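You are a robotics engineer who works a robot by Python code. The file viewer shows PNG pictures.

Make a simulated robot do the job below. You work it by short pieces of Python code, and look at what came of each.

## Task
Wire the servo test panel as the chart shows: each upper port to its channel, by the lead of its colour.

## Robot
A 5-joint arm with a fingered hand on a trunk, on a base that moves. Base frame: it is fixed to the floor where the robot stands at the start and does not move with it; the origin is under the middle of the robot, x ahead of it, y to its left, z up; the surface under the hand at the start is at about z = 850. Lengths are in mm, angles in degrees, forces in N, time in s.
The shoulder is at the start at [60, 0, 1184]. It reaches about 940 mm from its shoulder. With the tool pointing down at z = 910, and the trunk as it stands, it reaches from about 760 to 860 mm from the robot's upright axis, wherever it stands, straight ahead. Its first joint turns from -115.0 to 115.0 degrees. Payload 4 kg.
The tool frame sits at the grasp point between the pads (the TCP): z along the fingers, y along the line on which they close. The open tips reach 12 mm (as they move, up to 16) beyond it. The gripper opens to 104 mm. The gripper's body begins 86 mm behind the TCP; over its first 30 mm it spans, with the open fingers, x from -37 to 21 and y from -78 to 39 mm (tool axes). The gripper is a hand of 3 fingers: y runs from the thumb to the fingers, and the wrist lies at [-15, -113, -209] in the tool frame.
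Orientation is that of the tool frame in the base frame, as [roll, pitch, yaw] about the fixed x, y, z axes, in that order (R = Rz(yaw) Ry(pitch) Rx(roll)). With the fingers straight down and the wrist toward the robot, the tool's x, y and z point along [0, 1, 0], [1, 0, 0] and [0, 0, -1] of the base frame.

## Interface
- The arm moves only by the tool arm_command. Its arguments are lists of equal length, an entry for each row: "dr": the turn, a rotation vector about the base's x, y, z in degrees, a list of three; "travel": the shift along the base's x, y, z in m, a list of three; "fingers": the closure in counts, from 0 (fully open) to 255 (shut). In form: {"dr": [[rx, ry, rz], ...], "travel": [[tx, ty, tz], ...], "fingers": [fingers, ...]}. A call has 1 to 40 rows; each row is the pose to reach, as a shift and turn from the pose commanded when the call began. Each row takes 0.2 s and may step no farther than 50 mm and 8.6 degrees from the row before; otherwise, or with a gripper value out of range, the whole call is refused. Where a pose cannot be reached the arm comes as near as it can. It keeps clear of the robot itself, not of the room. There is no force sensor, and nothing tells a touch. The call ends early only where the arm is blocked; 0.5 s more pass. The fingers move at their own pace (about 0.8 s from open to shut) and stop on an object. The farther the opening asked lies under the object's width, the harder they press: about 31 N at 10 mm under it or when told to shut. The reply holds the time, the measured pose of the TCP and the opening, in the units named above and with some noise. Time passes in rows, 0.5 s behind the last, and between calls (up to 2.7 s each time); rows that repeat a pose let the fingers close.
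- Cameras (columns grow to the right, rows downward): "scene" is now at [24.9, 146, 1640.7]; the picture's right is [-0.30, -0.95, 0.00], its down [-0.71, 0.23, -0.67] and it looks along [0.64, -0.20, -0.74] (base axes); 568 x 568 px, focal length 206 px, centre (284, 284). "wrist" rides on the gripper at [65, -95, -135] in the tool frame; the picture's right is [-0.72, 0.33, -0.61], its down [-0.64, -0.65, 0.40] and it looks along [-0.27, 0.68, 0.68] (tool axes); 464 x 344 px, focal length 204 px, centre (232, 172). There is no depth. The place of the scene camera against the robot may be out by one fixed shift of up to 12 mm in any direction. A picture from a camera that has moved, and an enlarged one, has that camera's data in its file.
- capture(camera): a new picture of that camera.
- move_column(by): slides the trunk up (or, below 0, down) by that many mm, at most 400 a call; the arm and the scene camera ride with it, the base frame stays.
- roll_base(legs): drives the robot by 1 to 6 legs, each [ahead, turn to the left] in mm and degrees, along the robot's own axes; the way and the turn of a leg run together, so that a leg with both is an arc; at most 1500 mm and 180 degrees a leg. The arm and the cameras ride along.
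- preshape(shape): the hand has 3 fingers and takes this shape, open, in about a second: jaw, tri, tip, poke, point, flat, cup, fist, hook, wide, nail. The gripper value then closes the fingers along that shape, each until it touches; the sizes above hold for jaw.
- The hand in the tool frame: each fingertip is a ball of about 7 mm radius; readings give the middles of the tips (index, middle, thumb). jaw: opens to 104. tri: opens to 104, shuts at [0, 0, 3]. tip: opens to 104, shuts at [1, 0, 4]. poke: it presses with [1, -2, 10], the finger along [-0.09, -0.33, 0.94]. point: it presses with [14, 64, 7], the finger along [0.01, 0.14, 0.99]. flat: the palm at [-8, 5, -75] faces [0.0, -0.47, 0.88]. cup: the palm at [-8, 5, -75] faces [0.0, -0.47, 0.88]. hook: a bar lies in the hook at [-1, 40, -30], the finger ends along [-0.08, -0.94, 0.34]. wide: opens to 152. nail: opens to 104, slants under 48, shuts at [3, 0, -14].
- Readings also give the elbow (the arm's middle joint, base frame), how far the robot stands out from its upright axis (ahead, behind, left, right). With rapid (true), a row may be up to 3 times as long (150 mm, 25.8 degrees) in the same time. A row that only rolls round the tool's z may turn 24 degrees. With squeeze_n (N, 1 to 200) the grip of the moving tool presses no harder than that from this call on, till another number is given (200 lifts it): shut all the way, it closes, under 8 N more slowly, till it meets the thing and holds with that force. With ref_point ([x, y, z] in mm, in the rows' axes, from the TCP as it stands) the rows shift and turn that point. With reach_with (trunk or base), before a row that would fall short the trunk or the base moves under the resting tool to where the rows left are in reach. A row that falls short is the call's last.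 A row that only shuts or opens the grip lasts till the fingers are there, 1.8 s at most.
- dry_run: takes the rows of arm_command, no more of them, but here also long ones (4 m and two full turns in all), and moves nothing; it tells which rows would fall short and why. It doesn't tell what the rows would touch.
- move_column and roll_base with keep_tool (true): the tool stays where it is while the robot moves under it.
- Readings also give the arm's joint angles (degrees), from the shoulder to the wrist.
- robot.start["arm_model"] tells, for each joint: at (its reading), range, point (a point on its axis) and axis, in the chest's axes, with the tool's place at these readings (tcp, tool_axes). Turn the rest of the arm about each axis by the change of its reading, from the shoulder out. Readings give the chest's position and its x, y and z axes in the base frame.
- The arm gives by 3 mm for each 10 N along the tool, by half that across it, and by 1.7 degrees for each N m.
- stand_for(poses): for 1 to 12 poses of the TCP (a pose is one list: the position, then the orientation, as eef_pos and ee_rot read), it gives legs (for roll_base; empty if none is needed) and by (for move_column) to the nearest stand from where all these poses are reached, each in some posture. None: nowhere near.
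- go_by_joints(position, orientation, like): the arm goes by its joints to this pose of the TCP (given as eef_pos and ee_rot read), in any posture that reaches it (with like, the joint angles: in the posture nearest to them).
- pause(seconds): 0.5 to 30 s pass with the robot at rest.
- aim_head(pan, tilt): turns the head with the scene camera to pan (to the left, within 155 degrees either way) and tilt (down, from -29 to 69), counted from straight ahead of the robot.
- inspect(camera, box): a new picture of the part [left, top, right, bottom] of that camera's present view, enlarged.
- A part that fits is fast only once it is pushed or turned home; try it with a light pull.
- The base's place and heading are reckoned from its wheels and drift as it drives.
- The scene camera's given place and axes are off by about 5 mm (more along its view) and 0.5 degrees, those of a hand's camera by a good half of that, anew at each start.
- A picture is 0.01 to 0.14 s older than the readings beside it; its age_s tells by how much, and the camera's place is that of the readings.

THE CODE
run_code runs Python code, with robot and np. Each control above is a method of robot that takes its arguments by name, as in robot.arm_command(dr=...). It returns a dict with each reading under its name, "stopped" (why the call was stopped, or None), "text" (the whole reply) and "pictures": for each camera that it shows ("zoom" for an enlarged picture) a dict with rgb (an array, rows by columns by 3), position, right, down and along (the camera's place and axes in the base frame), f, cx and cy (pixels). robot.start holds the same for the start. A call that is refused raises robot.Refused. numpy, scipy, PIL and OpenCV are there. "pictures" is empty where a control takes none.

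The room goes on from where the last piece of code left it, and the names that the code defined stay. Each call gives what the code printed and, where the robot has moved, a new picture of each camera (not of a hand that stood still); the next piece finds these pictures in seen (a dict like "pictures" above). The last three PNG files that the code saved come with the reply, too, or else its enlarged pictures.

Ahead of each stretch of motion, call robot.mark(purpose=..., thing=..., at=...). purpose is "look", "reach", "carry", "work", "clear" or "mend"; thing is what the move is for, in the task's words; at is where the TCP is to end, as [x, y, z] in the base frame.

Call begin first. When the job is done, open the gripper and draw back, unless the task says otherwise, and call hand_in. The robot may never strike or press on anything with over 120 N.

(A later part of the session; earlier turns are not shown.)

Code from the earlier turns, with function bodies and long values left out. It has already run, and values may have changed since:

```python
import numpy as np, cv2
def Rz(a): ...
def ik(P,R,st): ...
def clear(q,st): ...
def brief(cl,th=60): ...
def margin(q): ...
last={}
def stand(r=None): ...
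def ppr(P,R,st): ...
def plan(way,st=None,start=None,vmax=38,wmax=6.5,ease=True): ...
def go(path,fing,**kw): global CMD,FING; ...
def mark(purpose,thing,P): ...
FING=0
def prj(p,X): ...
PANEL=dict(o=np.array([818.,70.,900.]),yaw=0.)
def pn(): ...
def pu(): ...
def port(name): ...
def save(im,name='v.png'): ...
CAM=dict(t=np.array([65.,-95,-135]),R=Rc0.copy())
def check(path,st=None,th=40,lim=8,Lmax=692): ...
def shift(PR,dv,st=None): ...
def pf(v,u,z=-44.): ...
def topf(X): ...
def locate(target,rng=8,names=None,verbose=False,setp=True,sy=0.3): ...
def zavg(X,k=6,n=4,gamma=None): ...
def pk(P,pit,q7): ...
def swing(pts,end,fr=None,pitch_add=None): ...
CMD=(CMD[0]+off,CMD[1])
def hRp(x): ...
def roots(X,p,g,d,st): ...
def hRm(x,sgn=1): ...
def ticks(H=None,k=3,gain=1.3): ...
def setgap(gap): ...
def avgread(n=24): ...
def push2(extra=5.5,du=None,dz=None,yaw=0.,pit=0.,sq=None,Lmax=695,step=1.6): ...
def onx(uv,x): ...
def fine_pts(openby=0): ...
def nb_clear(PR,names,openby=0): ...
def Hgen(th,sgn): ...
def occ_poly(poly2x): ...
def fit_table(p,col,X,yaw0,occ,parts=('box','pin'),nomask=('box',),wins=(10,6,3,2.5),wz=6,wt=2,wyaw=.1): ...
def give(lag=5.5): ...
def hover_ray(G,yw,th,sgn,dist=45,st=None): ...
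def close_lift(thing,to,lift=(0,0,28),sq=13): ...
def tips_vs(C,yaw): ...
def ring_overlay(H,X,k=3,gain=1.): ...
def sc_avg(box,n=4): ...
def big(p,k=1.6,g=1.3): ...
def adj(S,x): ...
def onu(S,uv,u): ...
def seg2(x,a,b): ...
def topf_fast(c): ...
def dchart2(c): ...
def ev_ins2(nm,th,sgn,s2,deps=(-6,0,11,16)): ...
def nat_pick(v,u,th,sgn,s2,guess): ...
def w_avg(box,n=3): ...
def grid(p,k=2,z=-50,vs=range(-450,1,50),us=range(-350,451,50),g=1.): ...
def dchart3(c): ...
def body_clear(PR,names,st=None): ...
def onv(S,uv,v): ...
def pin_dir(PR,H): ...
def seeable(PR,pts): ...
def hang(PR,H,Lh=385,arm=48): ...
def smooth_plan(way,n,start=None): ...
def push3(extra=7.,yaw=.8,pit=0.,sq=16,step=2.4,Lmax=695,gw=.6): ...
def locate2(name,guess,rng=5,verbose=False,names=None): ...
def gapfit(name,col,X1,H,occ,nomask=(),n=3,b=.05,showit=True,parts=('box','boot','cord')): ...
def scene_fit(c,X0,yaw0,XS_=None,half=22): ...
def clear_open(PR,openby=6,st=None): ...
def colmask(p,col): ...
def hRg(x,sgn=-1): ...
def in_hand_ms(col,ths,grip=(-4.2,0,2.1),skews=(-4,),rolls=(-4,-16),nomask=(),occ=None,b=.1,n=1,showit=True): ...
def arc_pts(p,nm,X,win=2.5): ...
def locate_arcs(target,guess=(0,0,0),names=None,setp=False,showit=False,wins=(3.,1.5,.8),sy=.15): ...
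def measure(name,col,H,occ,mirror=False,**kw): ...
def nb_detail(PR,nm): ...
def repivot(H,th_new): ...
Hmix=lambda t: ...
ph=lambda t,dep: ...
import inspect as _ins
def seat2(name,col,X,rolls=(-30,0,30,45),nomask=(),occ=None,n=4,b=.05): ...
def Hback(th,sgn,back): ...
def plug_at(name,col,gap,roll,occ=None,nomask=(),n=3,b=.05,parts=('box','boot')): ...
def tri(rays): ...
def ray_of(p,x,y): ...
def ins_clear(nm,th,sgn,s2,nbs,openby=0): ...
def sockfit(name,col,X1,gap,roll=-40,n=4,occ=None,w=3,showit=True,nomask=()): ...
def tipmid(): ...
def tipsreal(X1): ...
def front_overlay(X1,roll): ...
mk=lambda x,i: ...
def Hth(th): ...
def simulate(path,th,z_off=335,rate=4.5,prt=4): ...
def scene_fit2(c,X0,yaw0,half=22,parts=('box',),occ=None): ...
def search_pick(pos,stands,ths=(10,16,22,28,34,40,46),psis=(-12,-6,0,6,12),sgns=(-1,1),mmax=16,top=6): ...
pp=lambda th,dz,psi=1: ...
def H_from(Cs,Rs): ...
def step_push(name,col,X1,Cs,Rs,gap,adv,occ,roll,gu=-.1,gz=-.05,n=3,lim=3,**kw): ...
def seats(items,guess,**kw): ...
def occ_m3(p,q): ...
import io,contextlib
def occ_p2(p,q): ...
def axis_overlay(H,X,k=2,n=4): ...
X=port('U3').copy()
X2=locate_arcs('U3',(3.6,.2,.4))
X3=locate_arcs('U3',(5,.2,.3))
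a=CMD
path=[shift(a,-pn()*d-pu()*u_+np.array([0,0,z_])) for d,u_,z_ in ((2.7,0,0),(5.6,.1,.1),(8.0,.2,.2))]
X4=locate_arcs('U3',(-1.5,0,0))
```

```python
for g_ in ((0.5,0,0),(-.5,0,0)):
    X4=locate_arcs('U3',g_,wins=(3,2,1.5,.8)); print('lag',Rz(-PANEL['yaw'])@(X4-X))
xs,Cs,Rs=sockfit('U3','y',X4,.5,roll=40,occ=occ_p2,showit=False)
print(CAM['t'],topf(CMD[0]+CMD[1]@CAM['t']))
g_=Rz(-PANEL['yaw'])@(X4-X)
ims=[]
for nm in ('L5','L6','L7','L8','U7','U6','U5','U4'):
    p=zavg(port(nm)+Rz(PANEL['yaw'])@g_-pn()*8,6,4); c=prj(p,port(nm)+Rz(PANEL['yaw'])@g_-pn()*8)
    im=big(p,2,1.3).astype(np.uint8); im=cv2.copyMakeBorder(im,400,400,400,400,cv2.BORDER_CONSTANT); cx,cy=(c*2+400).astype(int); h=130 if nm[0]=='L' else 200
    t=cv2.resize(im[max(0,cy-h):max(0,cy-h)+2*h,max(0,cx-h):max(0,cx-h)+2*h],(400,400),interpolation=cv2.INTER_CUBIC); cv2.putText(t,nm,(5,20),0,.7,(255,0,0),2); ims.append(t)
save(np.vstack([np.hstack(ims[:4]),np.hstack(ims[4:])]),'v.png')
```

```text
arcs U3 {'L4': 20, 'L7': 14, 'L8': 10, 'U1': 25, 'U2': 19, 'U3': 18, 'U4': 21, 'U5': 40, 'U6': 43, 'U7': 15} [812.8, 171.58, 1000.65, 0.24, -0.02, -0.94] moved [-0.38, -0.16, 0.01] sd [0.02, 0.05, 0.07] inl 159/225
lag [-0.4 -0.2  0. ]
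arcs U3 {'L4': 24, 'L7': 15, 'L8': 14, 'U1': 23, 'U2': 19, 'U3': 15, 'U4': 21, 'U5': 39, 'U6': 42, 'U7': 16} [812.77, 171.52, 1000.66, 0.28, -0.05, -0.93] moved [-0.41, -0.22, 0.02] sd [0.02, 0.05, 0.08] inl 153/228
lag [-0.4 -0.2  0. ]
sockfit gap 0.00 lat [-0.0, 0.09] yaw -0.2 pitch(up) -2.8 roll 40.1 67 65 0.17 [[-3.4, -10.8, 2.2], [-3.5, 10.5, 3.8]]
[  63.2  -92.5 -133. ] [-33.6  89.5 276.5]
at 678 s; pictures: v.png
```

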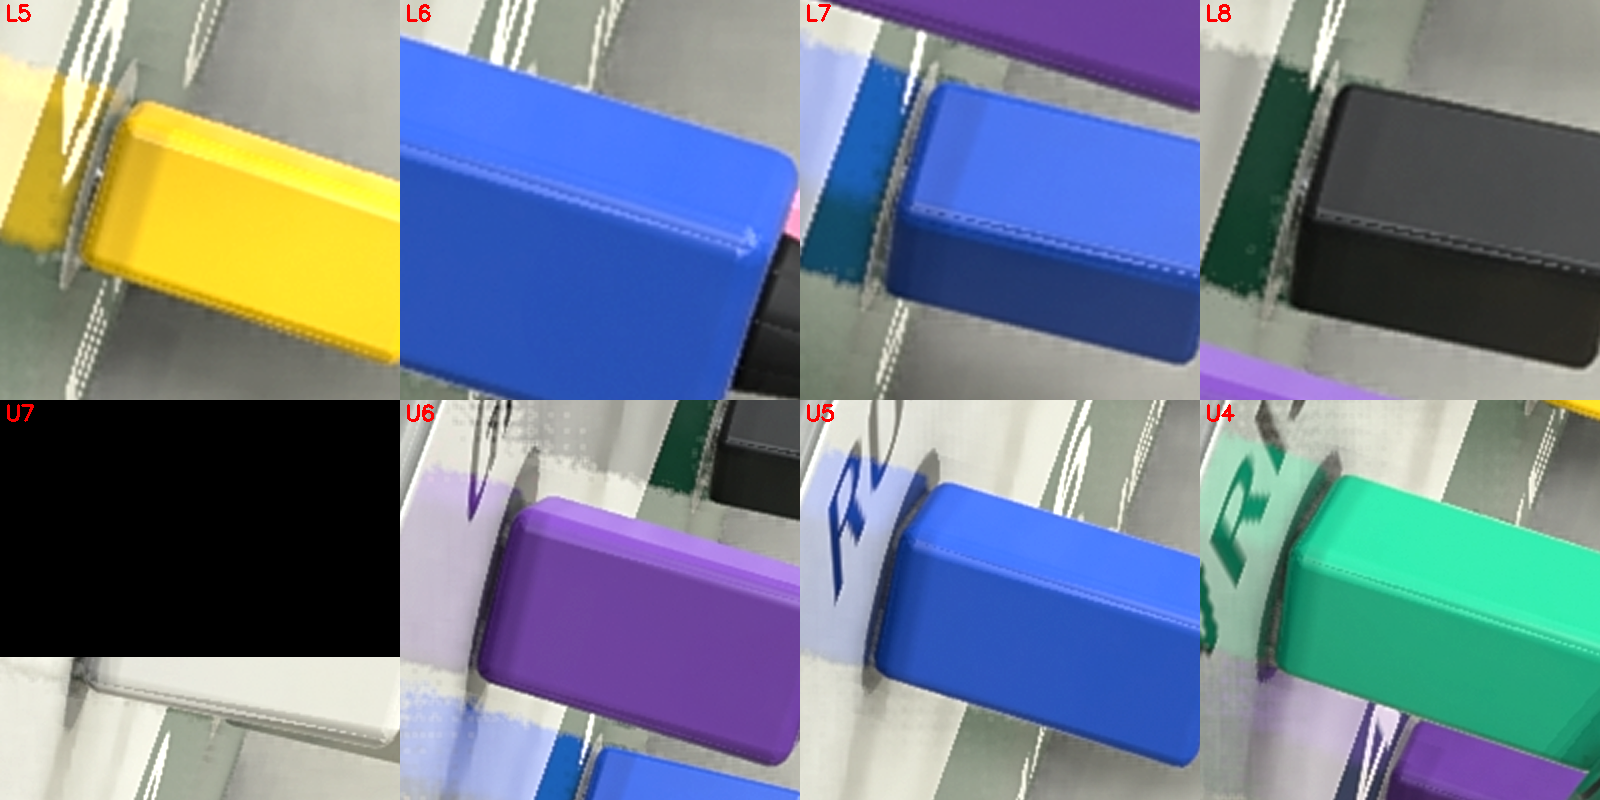

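```python
with contextlib.redirect_stdout(io.StringIO()): locate_arcs('U3',(-.4,-.2,0),setp=True,wins=(2,1.5,.8))
buf=io.StringIO()
with contextlib.redirect_stdout(buf):
    seats([('L5','y',(-30,0,30)),('L7','b',(-30,0,30)),('L8','k',(-30,0,30)),('L2','g',(-30,0,30)),('U2','o',(-52,)),('U4','g',(30,45)),('U5','b',(38,)),('U6','v',(42,))],(0,0,0))
print(buf.getvalue())
```

```text
arcs L5 {'L4': 19, 'L7': 16, 'L8': 13, 'U1': 25, 'U2': 17, 'U3': 12, 'U4': 18, 'U5': 41, 'U6': 38, 'U7': 14} [811.04, 62.03, 900.15, 0.27, -0.03, -0.93] moved [0.02, 0.48, -0.5] sd [0.02, 0.05, 0.08] inl 140/213
seat L5 y gap 0.42 [-0.0, -0.0, 0.5, -3.4, -26.3] 157 157 0.17
arcs L7 {'L4': 19, 'L7': 16, 'L8': 14, 'U1': 26, 'U2': 18, 'U3': 11, 'U4': 18, 'U5': 41, 'U6': 41, 'U7': 15} [809.27, -47.95, 899.64, 0.26, -0.04, -0.93] moved [-0.0, 0.48, -1.01] sd [0.02, 0.05, 0.15] inl 140/219
seat L7 b gap 0.36 [-0.1, 0.1, 2.2, -0.3, -0.7] 153 146 0.14
arcs L8 {'L4': 19, 'L7': 15, 'L8': 14, 'U1': 26, 'U2': 18, 'U3': 12, 'U4': 19, 'U5': 41, 'U6': 39, 'U7': 15} [808.34, -102.96, 899.51, 0.24, -0.03, -0.93] moved [-0.06, 0.46, -1.14] sd [0.02, 0.05, 0.18] inl 145/218
seat L8 k gap 0.62 [-0.0, 0.0, 1.3, 1.5, -8.3] 166 150 0.16
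arcs L2 {'L4': 20, 'L7': 16, 'L8': 14, 'U1': 26, 'U2': 18, 'U3': 11, 'U4': 19, 'U5': 41, 'U6': 41, 'U7': 16} [813.75, 227.01, 900.92, 0.27, -0.05, -0.93] moved [0.1, 0.48, 0.27] sd [0.04, 0.05, 0.09] inl 148/222
seat L2 g gap 0.06 [0.0, -0.1, -1.3, -2.5, 41.5] 177 169 0.15
arcs U2 {'L4': 20, 'L7': 16, 'L8': 14, 'U1': 24, 'U2': 18, 'U3': 13, 'U4': 20, 'U5': 41, 'U6': 41, 'U7': 12} [813.65, 226.53, 1000.92, 0.27, -0.05, -0.93] moved [0.0, 0.0, 0.27] sd [0.03, 0.05, 0.09] inl 145/219
seat U2 o gap 0.37 [-0.1, -0.2, 0.6, -2.5, -51.3] 197 181 0.2
arcs U4 {'L4': 20, 'L7': 17, 'L8': 14, 'U1': 26, 'U2': 17, 'U3': 12, 'U4': 19, 'U5': 41, 'U6': 40, 'U7': 15} [811.88, 116.53, 1000.38, 0.29, -0.03, -0.93] moved [-0.02, -0.02, -0.27] sd [0.02, 0.05, 0.07] inl 145/221
seat U4 g gap 0.19 [-0.0, -0.2, 0.6, 0.4, 39.3] 221 208 0.13
arcs U5 {'L4': 20, 'L7': 16, 'L8': 14, 'U1': 26, 'U2': 17, 'U3': 14, 'U4': 19, 'U5': 41, 'U6': 41, 'U7': 15} [810.99, 61.55, 1000.13, 0.27, -0.05, -0.93] moved [-0.04, 0.0, -0.52] sd [0.01, 0.05, 0.08] inl 148/223
seat U5 b gap -0.02 [-0.1, -0.1, 0.5, -2.0, 39.4] 256 249 0.24
arcs U6 {'L4': 20, 'L7': 18, 'L8': 14, 'U1': 26, 'U2': 18, 'U3': 13, 'U4': 20, 'U5': 41, 'U6': 40, 'U7': 13} [810.09, 6.58, 999.91, 0.26, -0.03, -0.93] moved [-0.06, 0.02, -0.74] sd [0.02, 0.05, 0.11] inl 143/223
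seat U6 v gap 0.26 [0.1, -0.1, -1.9, 0.1, 42.0] 243 233 0.15
at 678 s; pictures: v.png
```

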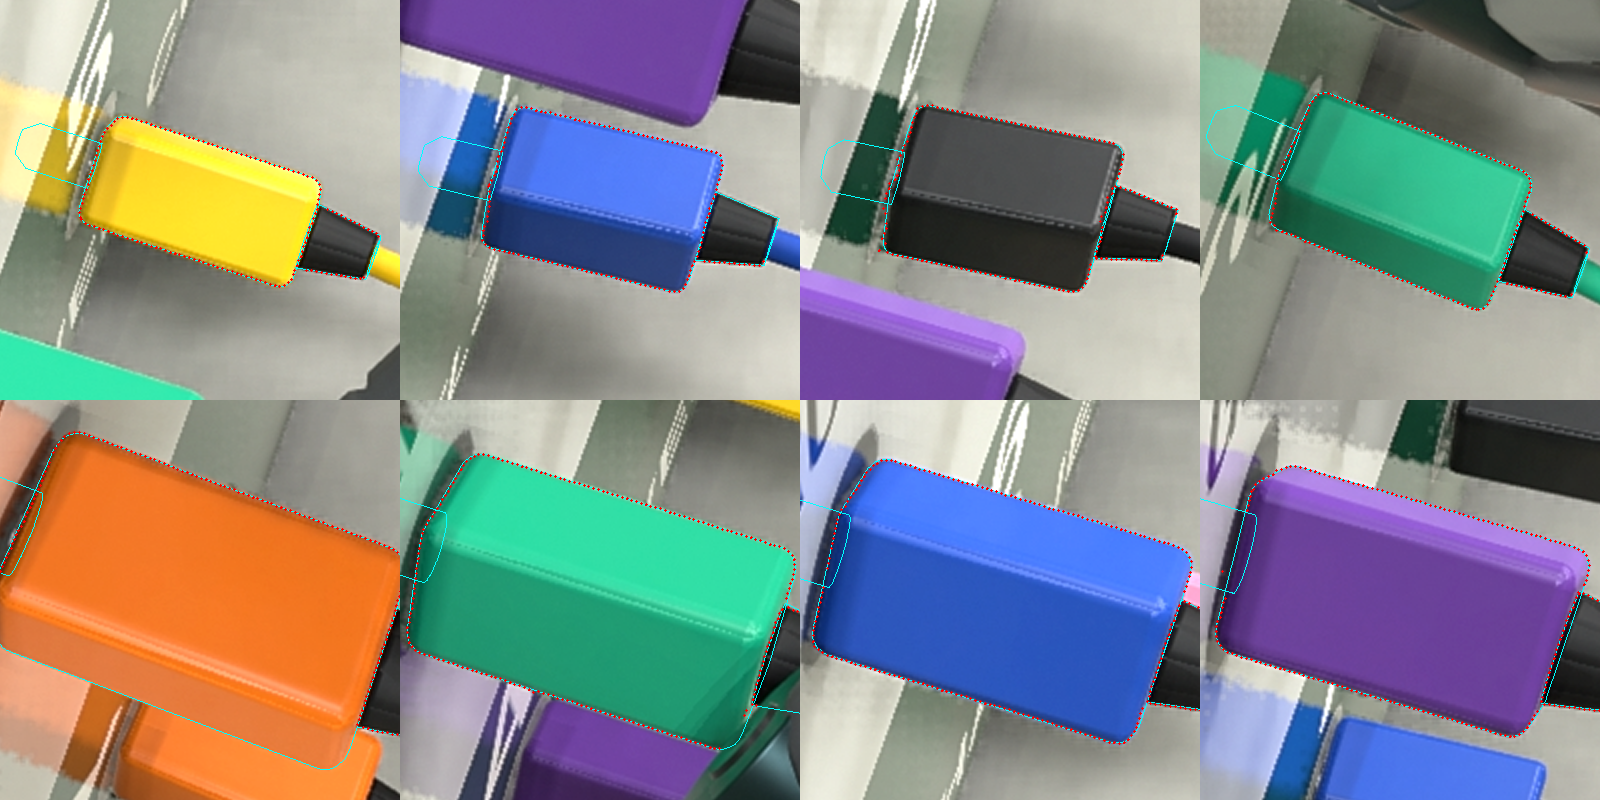

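```python
st=stand()
a=shift(CMD,pn()*.7); zt_=a[1][:,2]
b0=shift(a,-zt_*7+np.array([0,0,1.5])+pn()*1); b=shift(a,-zt_*20+np.array([0,0,10])+pn()*4)
ka=ppr(*a,st); print(ka[3:])
best=[]
for u_ in (-40,-70,-100):
  for pit in (160,170,180):
    for q7 in (85,100,115):
        E_=pk(pf(-25,u_,215),pit,q7); cam=topf(E_[0]+E_[1]@CAM['t']); q=ik(*E_,st)[0]
        W_=dict(position=E_[0]+E_[1]@CAM['t'])
        try: s_=seeable(E_,['L6','L8','L9','U7','U8','U9'])
        except Exception as e: s_=str(e)
        if u_==-70: print(u_,pit,q7,cam.round(0),brief(clear(q,st),60),s_)
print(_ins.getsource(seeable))
```

```text
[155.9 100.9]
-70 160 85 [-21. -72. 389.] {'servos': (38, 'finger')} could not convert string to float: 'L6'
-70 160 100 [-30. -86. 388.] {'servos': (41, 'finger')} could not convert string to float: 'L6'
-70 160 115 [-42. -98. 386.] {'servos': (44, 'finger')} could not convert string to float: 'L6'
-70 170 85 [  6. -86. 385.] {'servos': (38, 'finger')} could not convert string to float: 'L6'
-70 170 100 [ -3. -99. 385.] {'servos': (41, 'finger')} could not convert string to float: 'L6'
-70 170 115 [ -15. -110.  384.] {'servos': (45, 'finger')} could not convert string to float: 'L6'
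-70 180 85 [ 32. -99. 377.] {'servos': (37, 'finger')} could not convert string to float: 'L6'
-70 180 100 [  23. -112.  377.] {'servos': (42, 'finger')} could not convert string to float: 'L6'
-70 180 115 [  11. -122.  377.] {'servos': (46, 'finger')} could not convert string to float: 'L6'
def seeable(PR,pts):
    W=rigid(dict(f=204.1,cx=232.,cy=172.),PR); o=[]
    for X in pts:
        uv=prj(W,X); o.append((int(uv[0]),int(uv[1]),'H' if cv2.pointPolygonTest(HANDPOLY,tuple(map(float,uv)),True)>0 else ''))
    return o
at 678 s; pictures: none, as the robot has not moved
```

```python
E1=pk(pf(-48,-100,205),164,105); print(topf(E1[0]+E1[1]@CAM['t']),seeable(E1,[port(n)-pn()*13 for n in ('L6','L8','L9','U7','U8','U9')]))
way=[b]+swing([pf(-34,85,160),pf(-42,20,192)],E1,fr=[.1,.5],pitch_add=[5,3])+[E1]
path=[b0]+plan(way,start=b0,vmax=36,wmax=7); check(path,lim=0)
for p_ in [a]+path: q=ik(*p_,st)[0]; print(topf(p_[0]).round(0),brief(clear(q,st),45),nb_clear(p_,['U4','U3'],3),body_clear(p_,['U4','U5']))
```

```text
[ -47.9 -125.6  377. ] [(206, 222, ''), (201, 162, ''), (199, 132, ''), (197, 195, ''), (194, 155, ''), (191, 115, '')]
rows 10 joint margin 31.5 Lmax 514 end q [ 80.5  31.9  97.4  34.7 105. ] {'panel': (19, 'finger'), 'servos': (27, 'finger')}
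[-19. 106. 104.] {'panel': (16, 'finger'), 'servos': (24, 'finger')} {'U4': (5, 8), 'U3': (-1, 17)} {'U4': ((8, 'finger'), (5, 'mid')), 'U5': ((42, 'knuckle'), (42, 'knuckle'))}
[-22. 102. 110.] {'panel': (19, 'finger'), 'servos': (27, 'finger')} {'U4': (8, 11), 'U3': (1, 16)} {'U4': ((11, 'finger'), (10, 'mid')), 'U5': ((44, 'knuckle'), (44, 'knuckle'))}
[-25.  96. 125.] {'panel': (22, 'finger'), 'servos': (30, 'finger')} {'U4': (14, 20), 'U3': (12, 23)} {'U4': ((17, 'finger'), (23, 'finger')), 'U5': ((52, 'finger'), (53, 'finger'))}
[-33.  88. 154.] {'panel': (32, 'finger'), 'servos': (37, 'thumb')} {'U4': (37, 42), 'U3': (40, 45)} {'U4': ((41, 'finger'), (44, 'finger')), 'U5': ((71, 'finger'), (72, 'mid'))}
[-38.  64. 176.] {'servos': (43, 'thumb')} {'U4': (53, 57), 'U3': (72, 76)} {'U4': ((63, 'finger'), (66, 'finger')), 'U5': ((74, 'finger'), (77, 'finger'))}
[-41.  34. 189.] {} {'U4': (71, 75), 'U3': (102, 106)} {'U4': ((84, 'finger'), (86, 'finger')), 'U5': ((76, 'finger'), (78, 'finger'))}
[-43.   1. 196.] {} {'U4': (93, 97), 'U3': (128, 133)} {'U4': ((107, 'finger'), (109, 'finger')), 'U5': ((84, 'finger'), (86, 'finger'))}
[-46. -32. 200.] {} {'U4': (118, 122), 'U3': (156, 161)} {'U4': ((132, 'finger'), (135, 'finger')), 'U5': ((100, 'finger'), (102, 'finger'))}
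[-47. -65. 204.] {} {'U4': (143, 147), 'U3': (185, 190)} {'U4': ((156, 'thumb'), (161, 'thumb')), 'U5': ((120, 'finger'), (123, 'finger'))}
[-48. -88. 205.] {} {'U4': (160, 165), 'U3': (205, 210)} {'U4': ((173, 'thumb'), (177, 'thumb')), 'U5': ((136, 'finger'), (139, 'finger'))}
[ -48. -100.  205.] {} {'U4': (170, 175), 'U3': (215, 220)} {'U4': ((181, 'thumb'), (186, 'thumb')), 'U5': ((145, 'finger'), (147, 'finger'))}
at 678 s; pictures: none, as the robot has not moved
```

```python
mark("clear","yellow plug in ELBOW",E1[0]); go([a],208)
go(path,[208,208,200]+[int(v) for v in np.linspace(185,110,len(path)-3)])
with contextlib.redirect_stdout(io.StringIO()):
    try: locate('U7',rng=8,verbose=False)
    except Exception as e: pass
locate_arcs('U7',setp=True,wins=(3,2,1.5,.8))
buf=io.StringIO()
with contextlib.redirect_stdout(buf):
    seats([('L6','p',(-30,0,30)),('L8','k',(-30,0,30)),('L9','w',(-30,0,30)),('U7','w',(-30,0,30)),('U8','p',(-30,0,30)),('U9','k',(-30,0,30)),('U4','g',(39,)),('U3','y',(40,))],(0,0,0))
print('\n'.join(l for l in buf.getvalue().split('\n') if not l.startswith('arcs')))
```

```text
t 678.9 stopped None stand [ 191.2  188.3   50.5 1252.8] tcp [ 789.9  166.3 1003.7] q [ 60.8  37.9 111.7   6.4 100.5] open 20.2
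  off cmd [-3.6 -1.3 -0.8] [-0.2  0.1  0.3]
t 681.4 stopped None stand [ 191.3  188.2   50.5 1252.8] tcp [ 760.5  -39.3 1103.9] q [ 80.8  31.9  97.5  34.4 104.6] open 57.7
  off cmd [-0.9 -1.6 -1.8] [-0.3 -0.1  0.2]
arcs U7 {'U4': 31, 'U5': 23, 'U6': 61, 'U7': 62, 'U8': 35, 'U9': 82} [809.85, -47.92, 1000.65, 0.17, 0.07, -0.86] moved [0.18, 0.25, -1.04] sd [0.02, 0.04, 0.11] inl 189/294
seat L6 p gap 0.51 [-0.0, -0.0, -0.7, -3.1, 46.3] 128 123 0.2
seat L8 k gap 0.47 [-0.1, 0.0, 2.4, -1.6, -6.9] 88 84 0.18
seat L9 w gap 0.20 [0.0, -0.0, -0.8, 1.4, 65.3] 73 73 0.09
seat U7 w gap 0.29 [-0.1, 0.0, 2.1, 1.2, -45.0] 96 95 0.19
seat U8 p gap 0.39 [0.2, 0.0, -2.4, 3.2, 36.9] 167 162 0.22
seat U9 k gap 0.07 [-0.1, 0.0, 0.4, 0.1, 31.2] 146 144 0.09
seat U4 g gap 0.31 [-0.0, -0.1, 2.0, 0.1, 41.1] 175 162 0.16
U3 fail cannot unpack non-iterable NoneType object
at 681 s; pictures: scene, wrist, v.png
```

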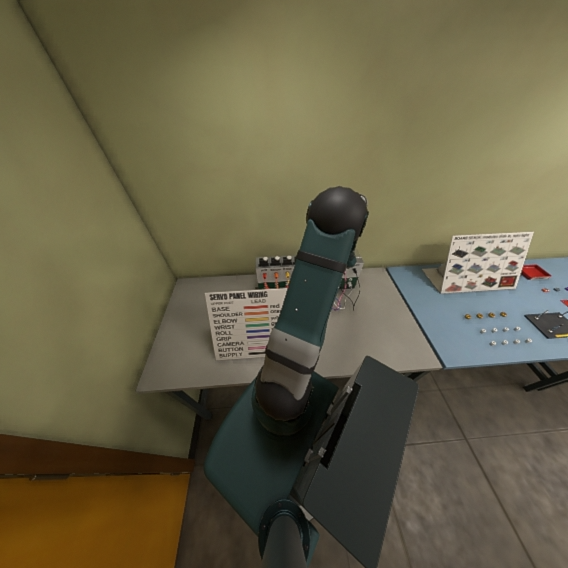

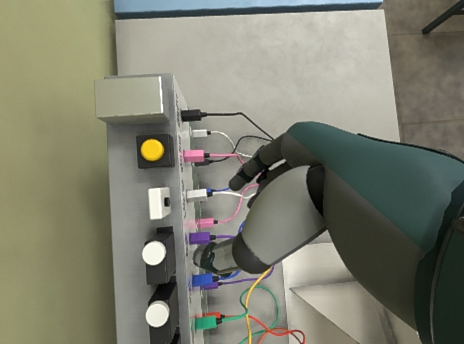

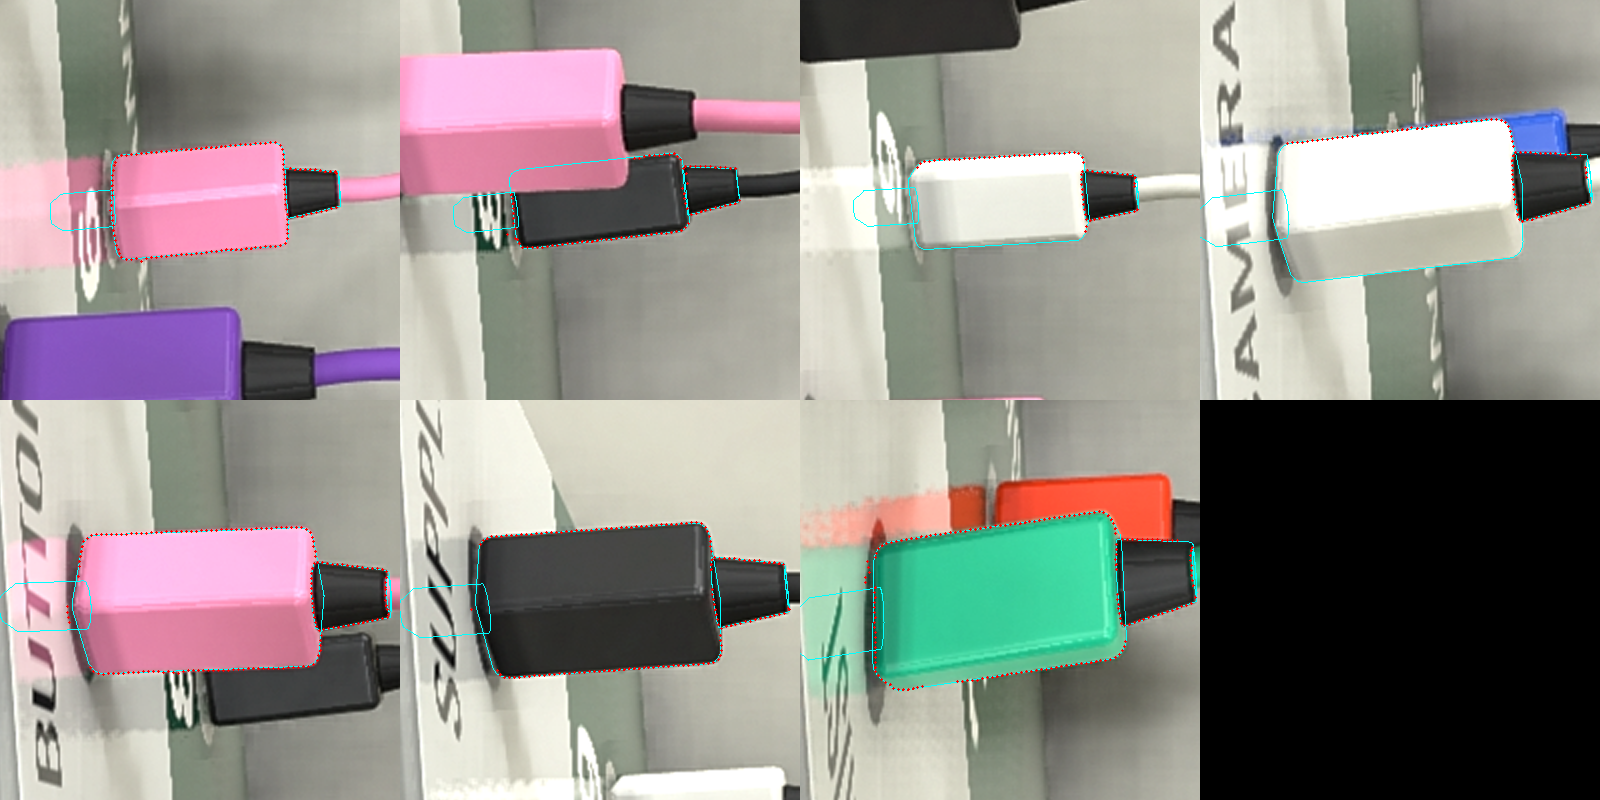

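```python
st=stand()
for P_ in ((-90,-130,320),(-100,-180,330),(-110,-150,340)):
  for pit in (160,175,190):
    for q7 in (105,135):
        E_=pk(pf(*P_),pit,q7); q,o,L=ik(*E_,st)
        print(P_,pit,q7,topf(E_[0]+E_[1]@CAM['t']).round(0),'L%.0f m%.0f'%(L,margin(q)),brief(clear(q,st),90),seeable(E_,[port(n)-pn()*13 for n in ('U1','U3','L1','U9')]))
```

```text
(-90, -130, 320) 160 105 [-102. -149.  492.] L505 m27 {} [(218, 402, ''), (209, 337, ''), (222, 356, ''), (184, 159, '')]
(-90, -130, 320) 160 135 [-131. -162.  486.] L494 m29 {} [(305, 340, ''), (273, 297, ''), (293, 303, ''), (174, 164, '')]
(-90, -130, 320) 175 105 [ -65. -174.  486.] L567 m27 {} [(190, 373, ''), (181, 318, ''), (190, 331, ''), (152, 143, '')]
(-90, -130, 320) 175 135 [ -94. -185.  485.] L556 m29 {} [(273, 330, ''), (244, 295, ''), (257, 299, ''), (138, 167, '')]
(-90, -130, 320) 190 105 [ -30. -197.  469.] L626 m27 {} [(161, 353, ''), (152, 306, ''), (156, 314, ''), (115, 126, '')]
(-90, -130, 320) 190 135 [ -59. -208.  472.] L616 m29 {} [(242, 328, ''), (215, 299, ''), (223, 300, ''), (95, 171, '')]
(-100, -180, 330) 160 105 [-113. -198.  502.] L526 m22 {} [(236, 427, ''), (222, 363, ''), (235, 376, ''), (183, 189, '')]
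(-100, -180, 330) 160 135 [-143. -209.  496.] L515 m24 {} [(328, 350, ''), (294, 312, ''), (311, 313, ''), (188, 191, '')]
(-100, -180, 330) 175 105 [ -78. -225.  496.] L588 m22 {} [(206, 389, ''), (193, 340, ''), (202, 346, ''), (151, 176, '')]
(-100, -180, 330) 175 135 [-108. -235.  495.] L577 m24 {} [(292, 336, ''), (262, 306, ''), (273, 304, ''), (153, 196, '')]
(-100, -180, 330) 190 105 [ -46. -251.  479.] L647 m22 {} [(176, 364, ''), (163, 323, ''), (168, 326, ''), (114, 163, '')]
(-100, -180, 330) 190 135 [ -75. -260.  482.] L637 m24 {} [(259, 330, ''), (232, 306, ''), (238, 303, ''), (114, 203, '')]
(-110, -150, 340) 160 105 [-123. -168.  512.] L507 m24 {} [(220, 405, ''), (209, 343, ''), (223, 360, ''), (177, 174, '')]
(-110, -150, 340) 160 135 [-152. -180.  506.] L496 m26 {} [(308, 340, ''), (276, 302, ''), (295, 305, ''), (176, 180, '')]
(-110, -150, 340) 175 105 [ -87. -195.  506.] L568 m24 {} [(191, 374, ''), (180, 324, ''), (190, 334, ''), (143, 159, '')]
(-110, -150, 340) 175 135 [-117. -205.  505.] L558 m26 {} [(274, 330, ''), (245, 299, ''), (259, 300, ''), (138, 185, '')]
(-110, -150, 340) 190 105 [ -54. -219.  489.] L627 m24 {} [(161, 354, ''), (149, 311, ''), (156, 317, ''), (103, 143, '')]
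(-110, -150, 340) 190 135 [ -82. -229.  492.] L617 m26 {} [(243, 328, ''), (215, 303, ''), (225, 302, ''), (94, 192, '')]
at 681 s; pictures: none, as the robot has not moved
```

```python
E2=pk(pf(-95,-140,322),178,130); path=plan([E2],vmax=36,wmax=7); check(path,lim=40)
mark("clear","servo test panel",E2[0]); go(path,[int(v) for v in np.linspace(90,0,len(path)-1)]+[0])
locate_arcs('U4',setp=True,wins=(4,3,2,1.5,.8))
buf=io.StringIO()
with contextlib.redirect_stdout(buf):
    seats([('U3','y',(40,)),('U2','o',(-52,)),('U1','r',(-44,)),('L1','o',(-30,0,30)),('L2','g',(41,)),('L3','r',(-30,0,30)),('L4','v',(-30,0,30)),('L5','y',(-26,))],(0,0,0))
print('\n'.join(l for l in buf.getvalue().split('\n') if not l.startswith('arcs')))
save(big(sc_avg([195,235,385,375],3),1.9,1.2),'a.png')
```

```text
rows 7 joint margin 27.1 Lmax 571 end q [ 84.9  26.8  82.5  68.7 130. ] {}
t 683.2 stopped None stand [ 191.2  188.3   50.5 1252.8] tcp [ 711.6  -79.5 1222.5] q [ 85.3  26.7  82.7  68.4 129.3] open 95.4
  off cmd [-2.8 -3.1 -0.2] [-0.1 -0.2  0.2]
arcs U4 {'L8': 15, 'U1': 23, 'U2': 46, 'U3': 42, 'U4': 11, 'U5': 28, 'U6': 51, 'U7': 77, 'U8': 35, 'U9': 78} [813.39, 117.79, 1000.97, 0.15, 0.1, -1.02] moved [0.91, 0.74, 0.32] sd [0.02, 0.04, 0.09] inl 290/406
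seat U3 y gap -0.43 [0.0, 0.0, 1.8, 3.1, 39.4] 109 100 0.32
seat U2 o gap 0.24 [0.0, -0.0, 0.1, -3.2, -49.2] 108 100 0.13
seat U1 r gap -0.30 [0.1, 0.1, -1.2, -1.1, -43.1] 79 76 0.07
seat L1 o gap 0.08 [0.0, 0.0, -4.2, -3.7, -45.9] 85 85 0.14
seat L2 g gap -0.12 [-0.1, -0.1, -3.9, -4.4, 36.6] 88 85 0.19
seat L3 r gap 3.25 [0.0, 0.0, -4.8, 3.2, -3.1] 9 7 0.59
seat L4 v gap -0.64 [0.0, 0.0, -2.8, 1.3, -43.2] 9 5 0.81
seat L5 y gap 0.61 [-0.0, -0.0, 1.0, -1.5, -30.8] 87 86 0.1
at 765 s; pictures: scene, wrist, v.png, a.png
```

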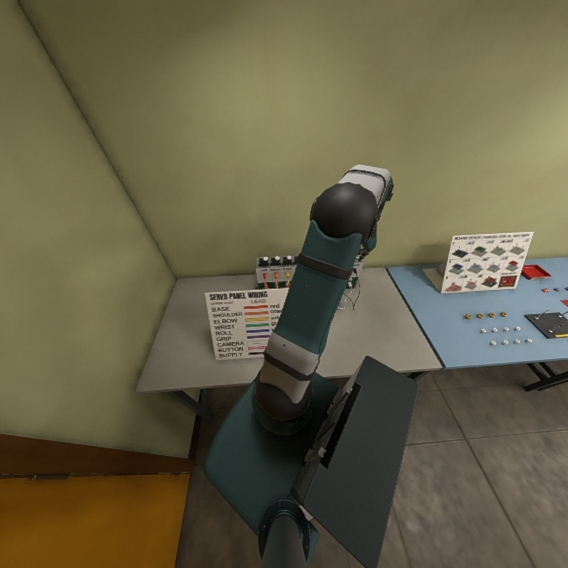

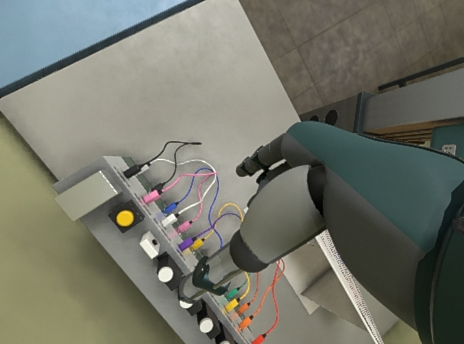

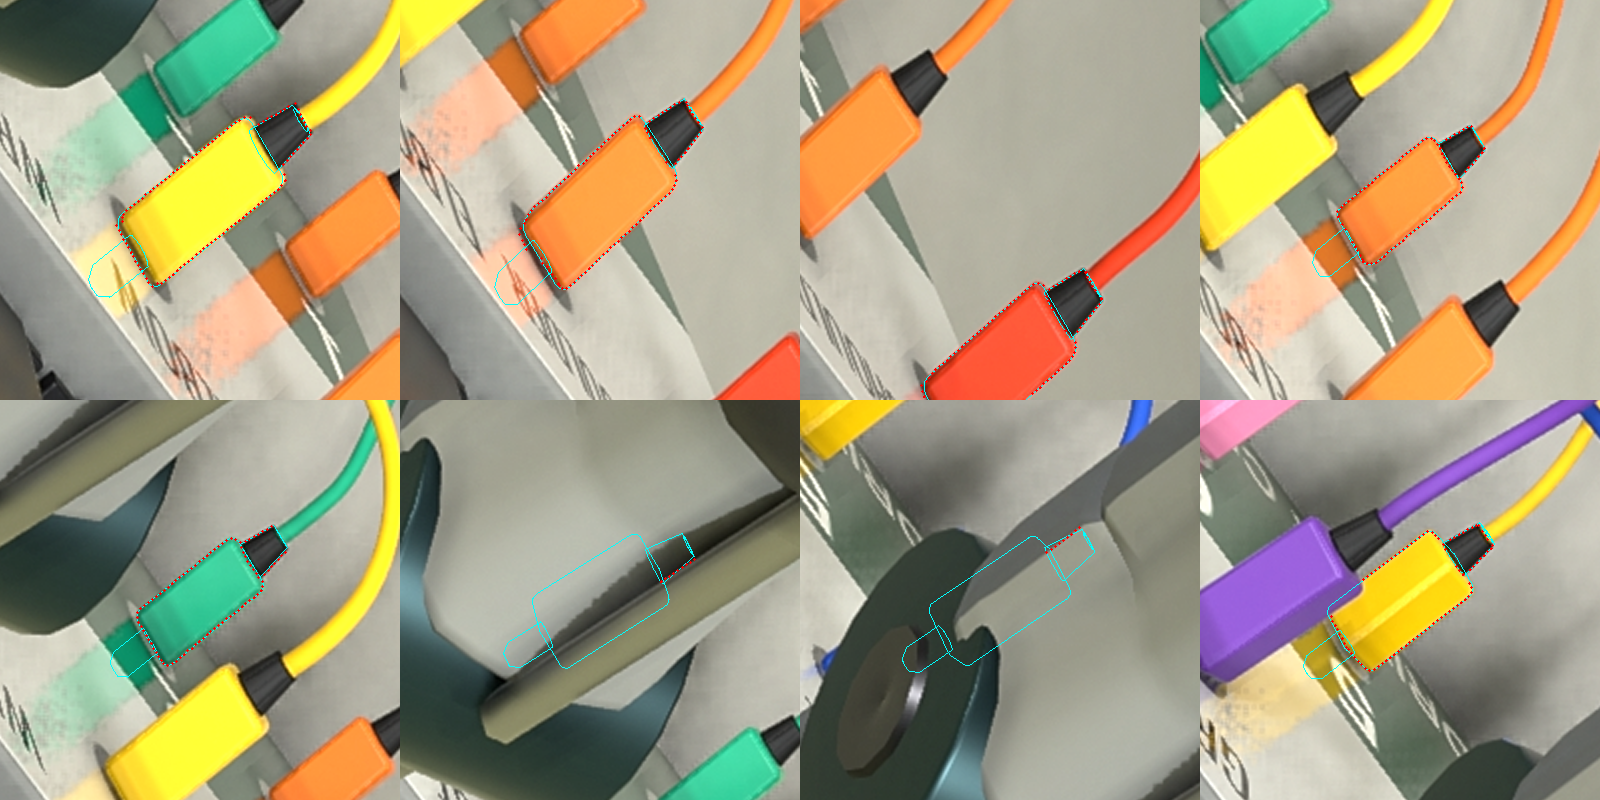

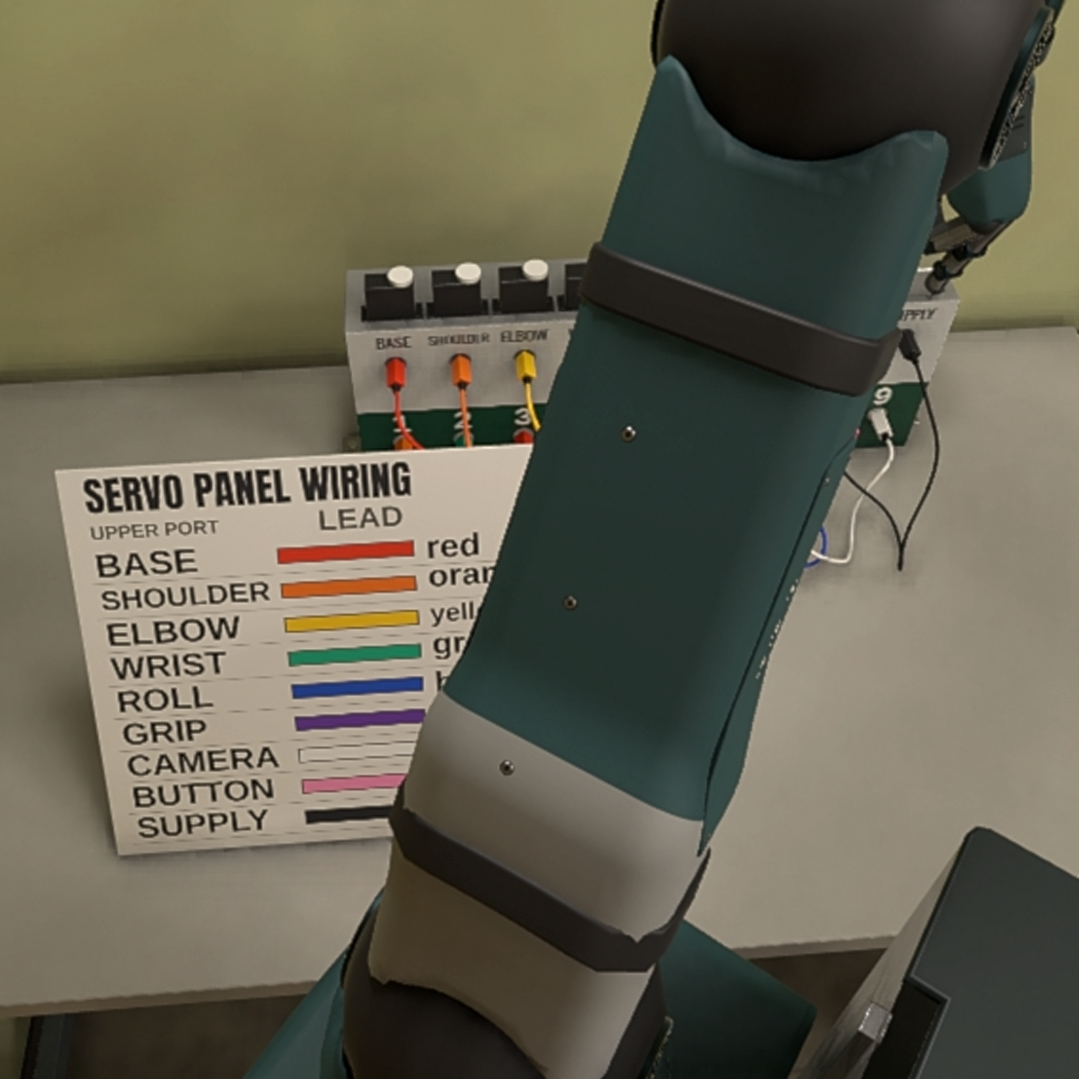

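```python
A_=w_avg([100,130,330,344],3); B_=w_avg([100,130,330,344],3)
d_=np.abs(cv2.GaussianBlur(A_['rgb'].astype(np.float32),(0,0),1.5)-cv2.GaussianBlur(B_['rgb'].astype(np.float32),(0,0),1.5)).max(2)
print('diff max %.1f  99.9%% %.1f'%(d_.max(),np.percentile(d_,99.9)),np.unravel_index(d_.argmax(),d_.shape),d_.shape)
save(big(B_,2.4,1.15),'a.png')
print(last['text'])
```

```text
diff max 3.4  99.9% 2.4 (np.int64(284), np.int64(286)) (344, 464)
t: 683.2
eef_pos: [631.8, -337.0, 1222.5]
ee_rot: [-141.6, -1.7, -95.9]
opening: 95.4
shape: tip
fingertips: [[-0.3, 57.1, 3.6], [-8.9, -3.2, -47.3], [-0.6, -59.5, 2.3]]
joint angles: [85.3, 26.7, 0.0, 82.7, 0.0, 68.4, 129.3]
elbow: [401.7, -23.8, 1538.3]
joints allow a turn about the tool's z of: [0.0, 0.0]
trunk travel left (down, up): [-765.0, 225.0]
robot x, y, heading: [248.9, 105.8, 28.6]
stands out: [286.0, 286.0, 326.0, 637.0]
chest position: [247.3, 104.2, 1252.8]
chest axes: [[0.8761, 0.4821, 0.0], [-0.4821, 0.8761, 0.0], [0.0, 0.0, 1.0]]
head pan, tilt: [-55.1, 47.9]
at 768 s; pictures: a.png
```

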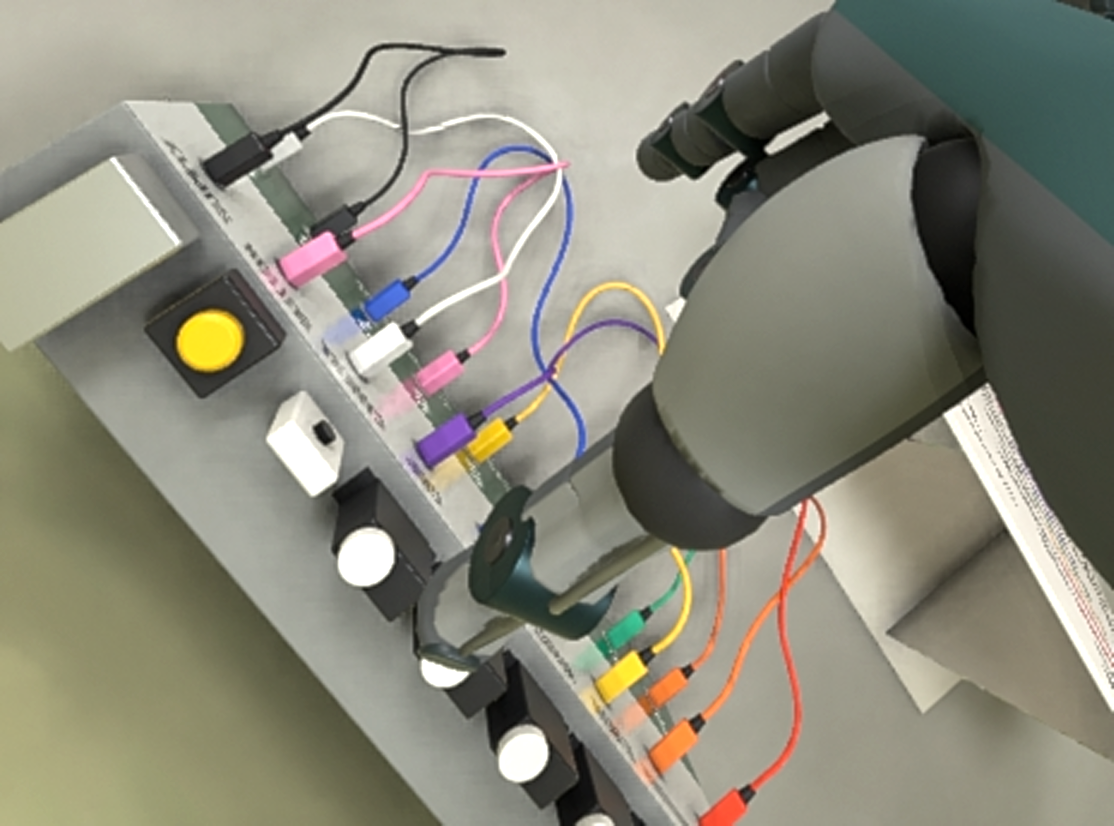

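```python
buf=io.StringIO()
with contextlib.redirect_stdout(buf):
    Xr=locate_arcs('U6',setp=False,wins=(2,1.5,.8)); off=Xr-port('U6'); ims=[]
    for nm,col,rl in [('U3','y',40),('U6','v',42),('U8','p',37),('U9','k',31),('L5','y',-28),('L6','p',46),('L7','b',0),('L2','g',39)]:
        im,x=seat2(nm,col,port(nm)+off,rolls=(rl,),nomask=('boot',) if col in 'vkw' else (),n=3); ims.append(im)
print('\n'.join(l for l in buf.getvalue().split('\n') if not l.startswith('arcs')))
save(np.vstack([np.hstack(ims[:4]),np.hstack(ims[4:])]),'v.png')
```

```text
seat U3 y gap -0.85 [0.1, 0.1, 1.5, 3.3, 38.5] 110 99 0.33
seat U6 v gap 0.27 [0.1, 0.0, -1.7, 1.8, 41.9] 126 118 0.15
seat U8 p gap 0.70 [0.1, 0.0, -2.3, 4.0, 40.3] 116 110 0.2
seat U9 k gap -0.67 [-0.0, 0.0, -0.2, 0.3, 23.9] 130 114 0.19
seat L5 y gap 0.76 [0.1, 0.0, 0.6, -1.5, -29.6] 87 87 0.15
seat L6 p gap 1.38 [0.1, 0.0, 0.8, 3.7, 55.1] 97 87 0.12
seat L7 b gap 0.77 [-0.0, -0.0, 2.2, 0.3, -1.8] 97 97 0.09
seat L2 g gap -0.29 [0.1, 0.1, -3.7, -3.3, 36.4] 88 88 0.23
at 793 s; pictures: v.png
```

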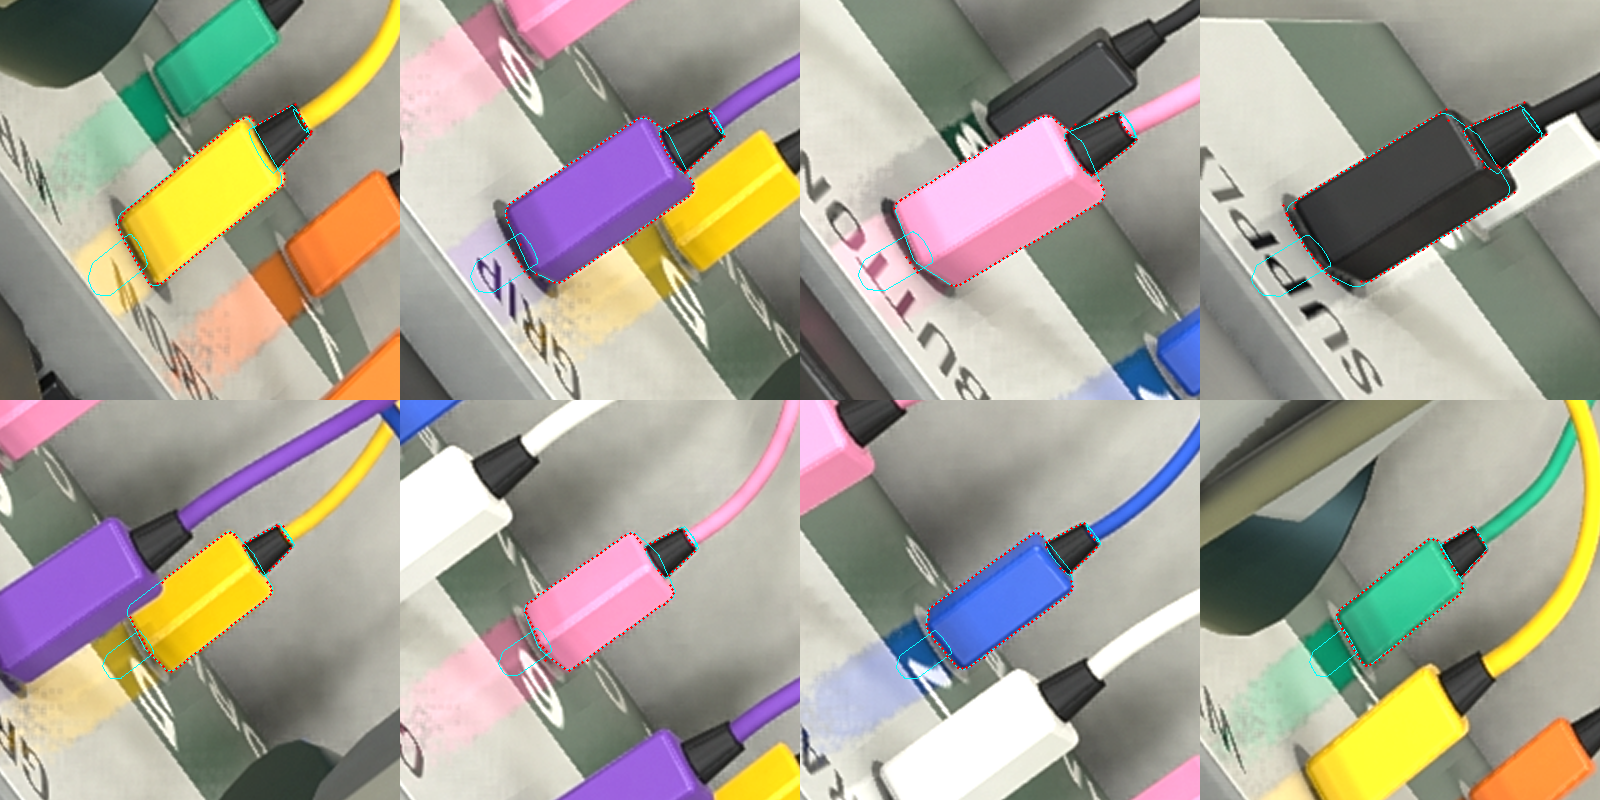

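```python
buf=io.StringIO(); ims=[]
with contextlib.redirect_stdout(buf):
    for nm,col,rl in [('L6','p',46),('L6','p',46),('L5','y',-28),('L7','b',0),('U8','p',37),('U3','y',40)]:
        Xn=locate_arcs(nm,wins=(2,1.5,.8)); im,x=seat2(nm,col,Xn,rolls=(rl,),n=4)
print('\n'.join(l for l in buf.getvalue().split('\n') if not l.startswith('arcs')))
for nm in ('L5','L6','L7'):
    Q=port(nm)+off-pn()*5; p=zavg(Q,6,6); c=prj(p,Q).astype(int); t=p['rgb'][c[1]-45:c[1]+45,c[0]-45:c[0]+45]
    t=np.ascontiguousarray(cv2.resize(t,(520,520),interpolation=cv2.INTER_CUBIC)); cv2.putText(t,nm,(5,22),0,.8,(255,0,0),2); ims.append(t)
save(np.hstack(ims),'v.png')
```

```text
seat L6 p gap 0.94 [-0.0, -0.0, -0.1, -0.2, 55.6] 96 89 0.1
seat L6 p gap 1.08 [0.0, -0.0, 0.9, 3.1, 55.2] 98 90 0.09
seat L5 y gap 0.65 [-0.0, -0.0, 1.1, -1.2, -30.9] 88 86 0.11
seat L7 b gap 0.36 [-0.2, -0.0, 2.3, -0.1, -2.0] 99 99 0.1
seat U8 p gap 0.40 [0.1, 0.0, -2.4, 3.6, 41.1] 117 112 0.2
seat U3 y gap -0.43 [0.0, 0.0, 1.8, 3.2, 39.5] 110 101 0.32
at 854 s; pictures: v.png
```

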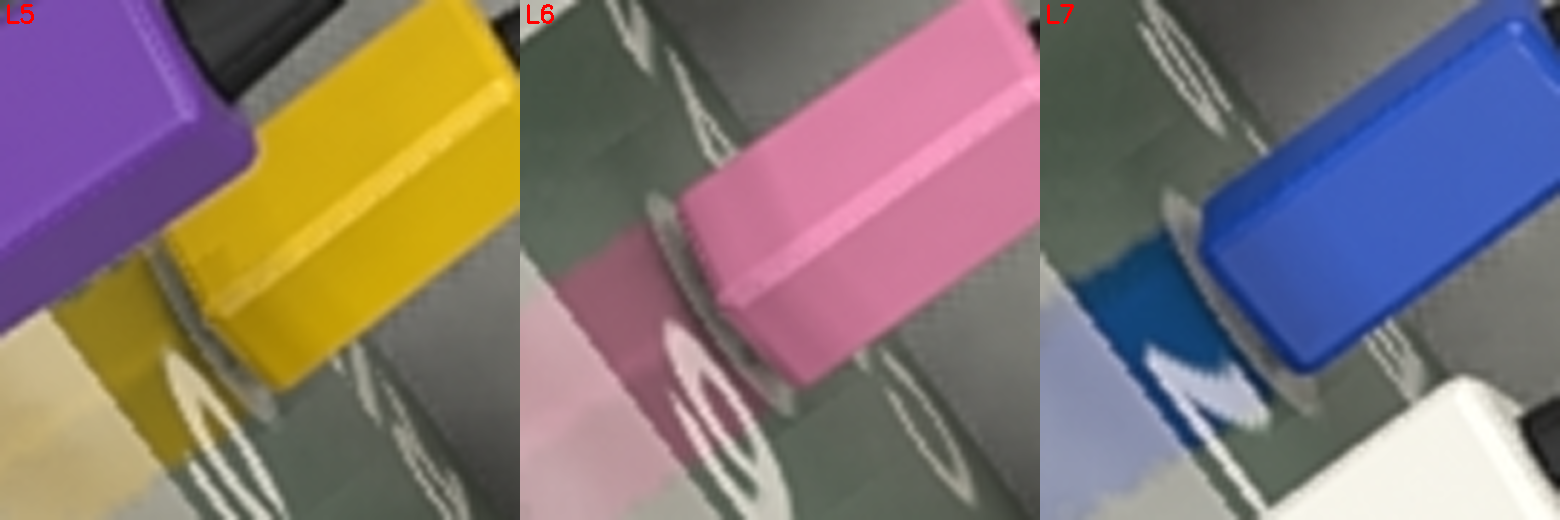

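Request:
hand_in()

```text
Handed in.
```

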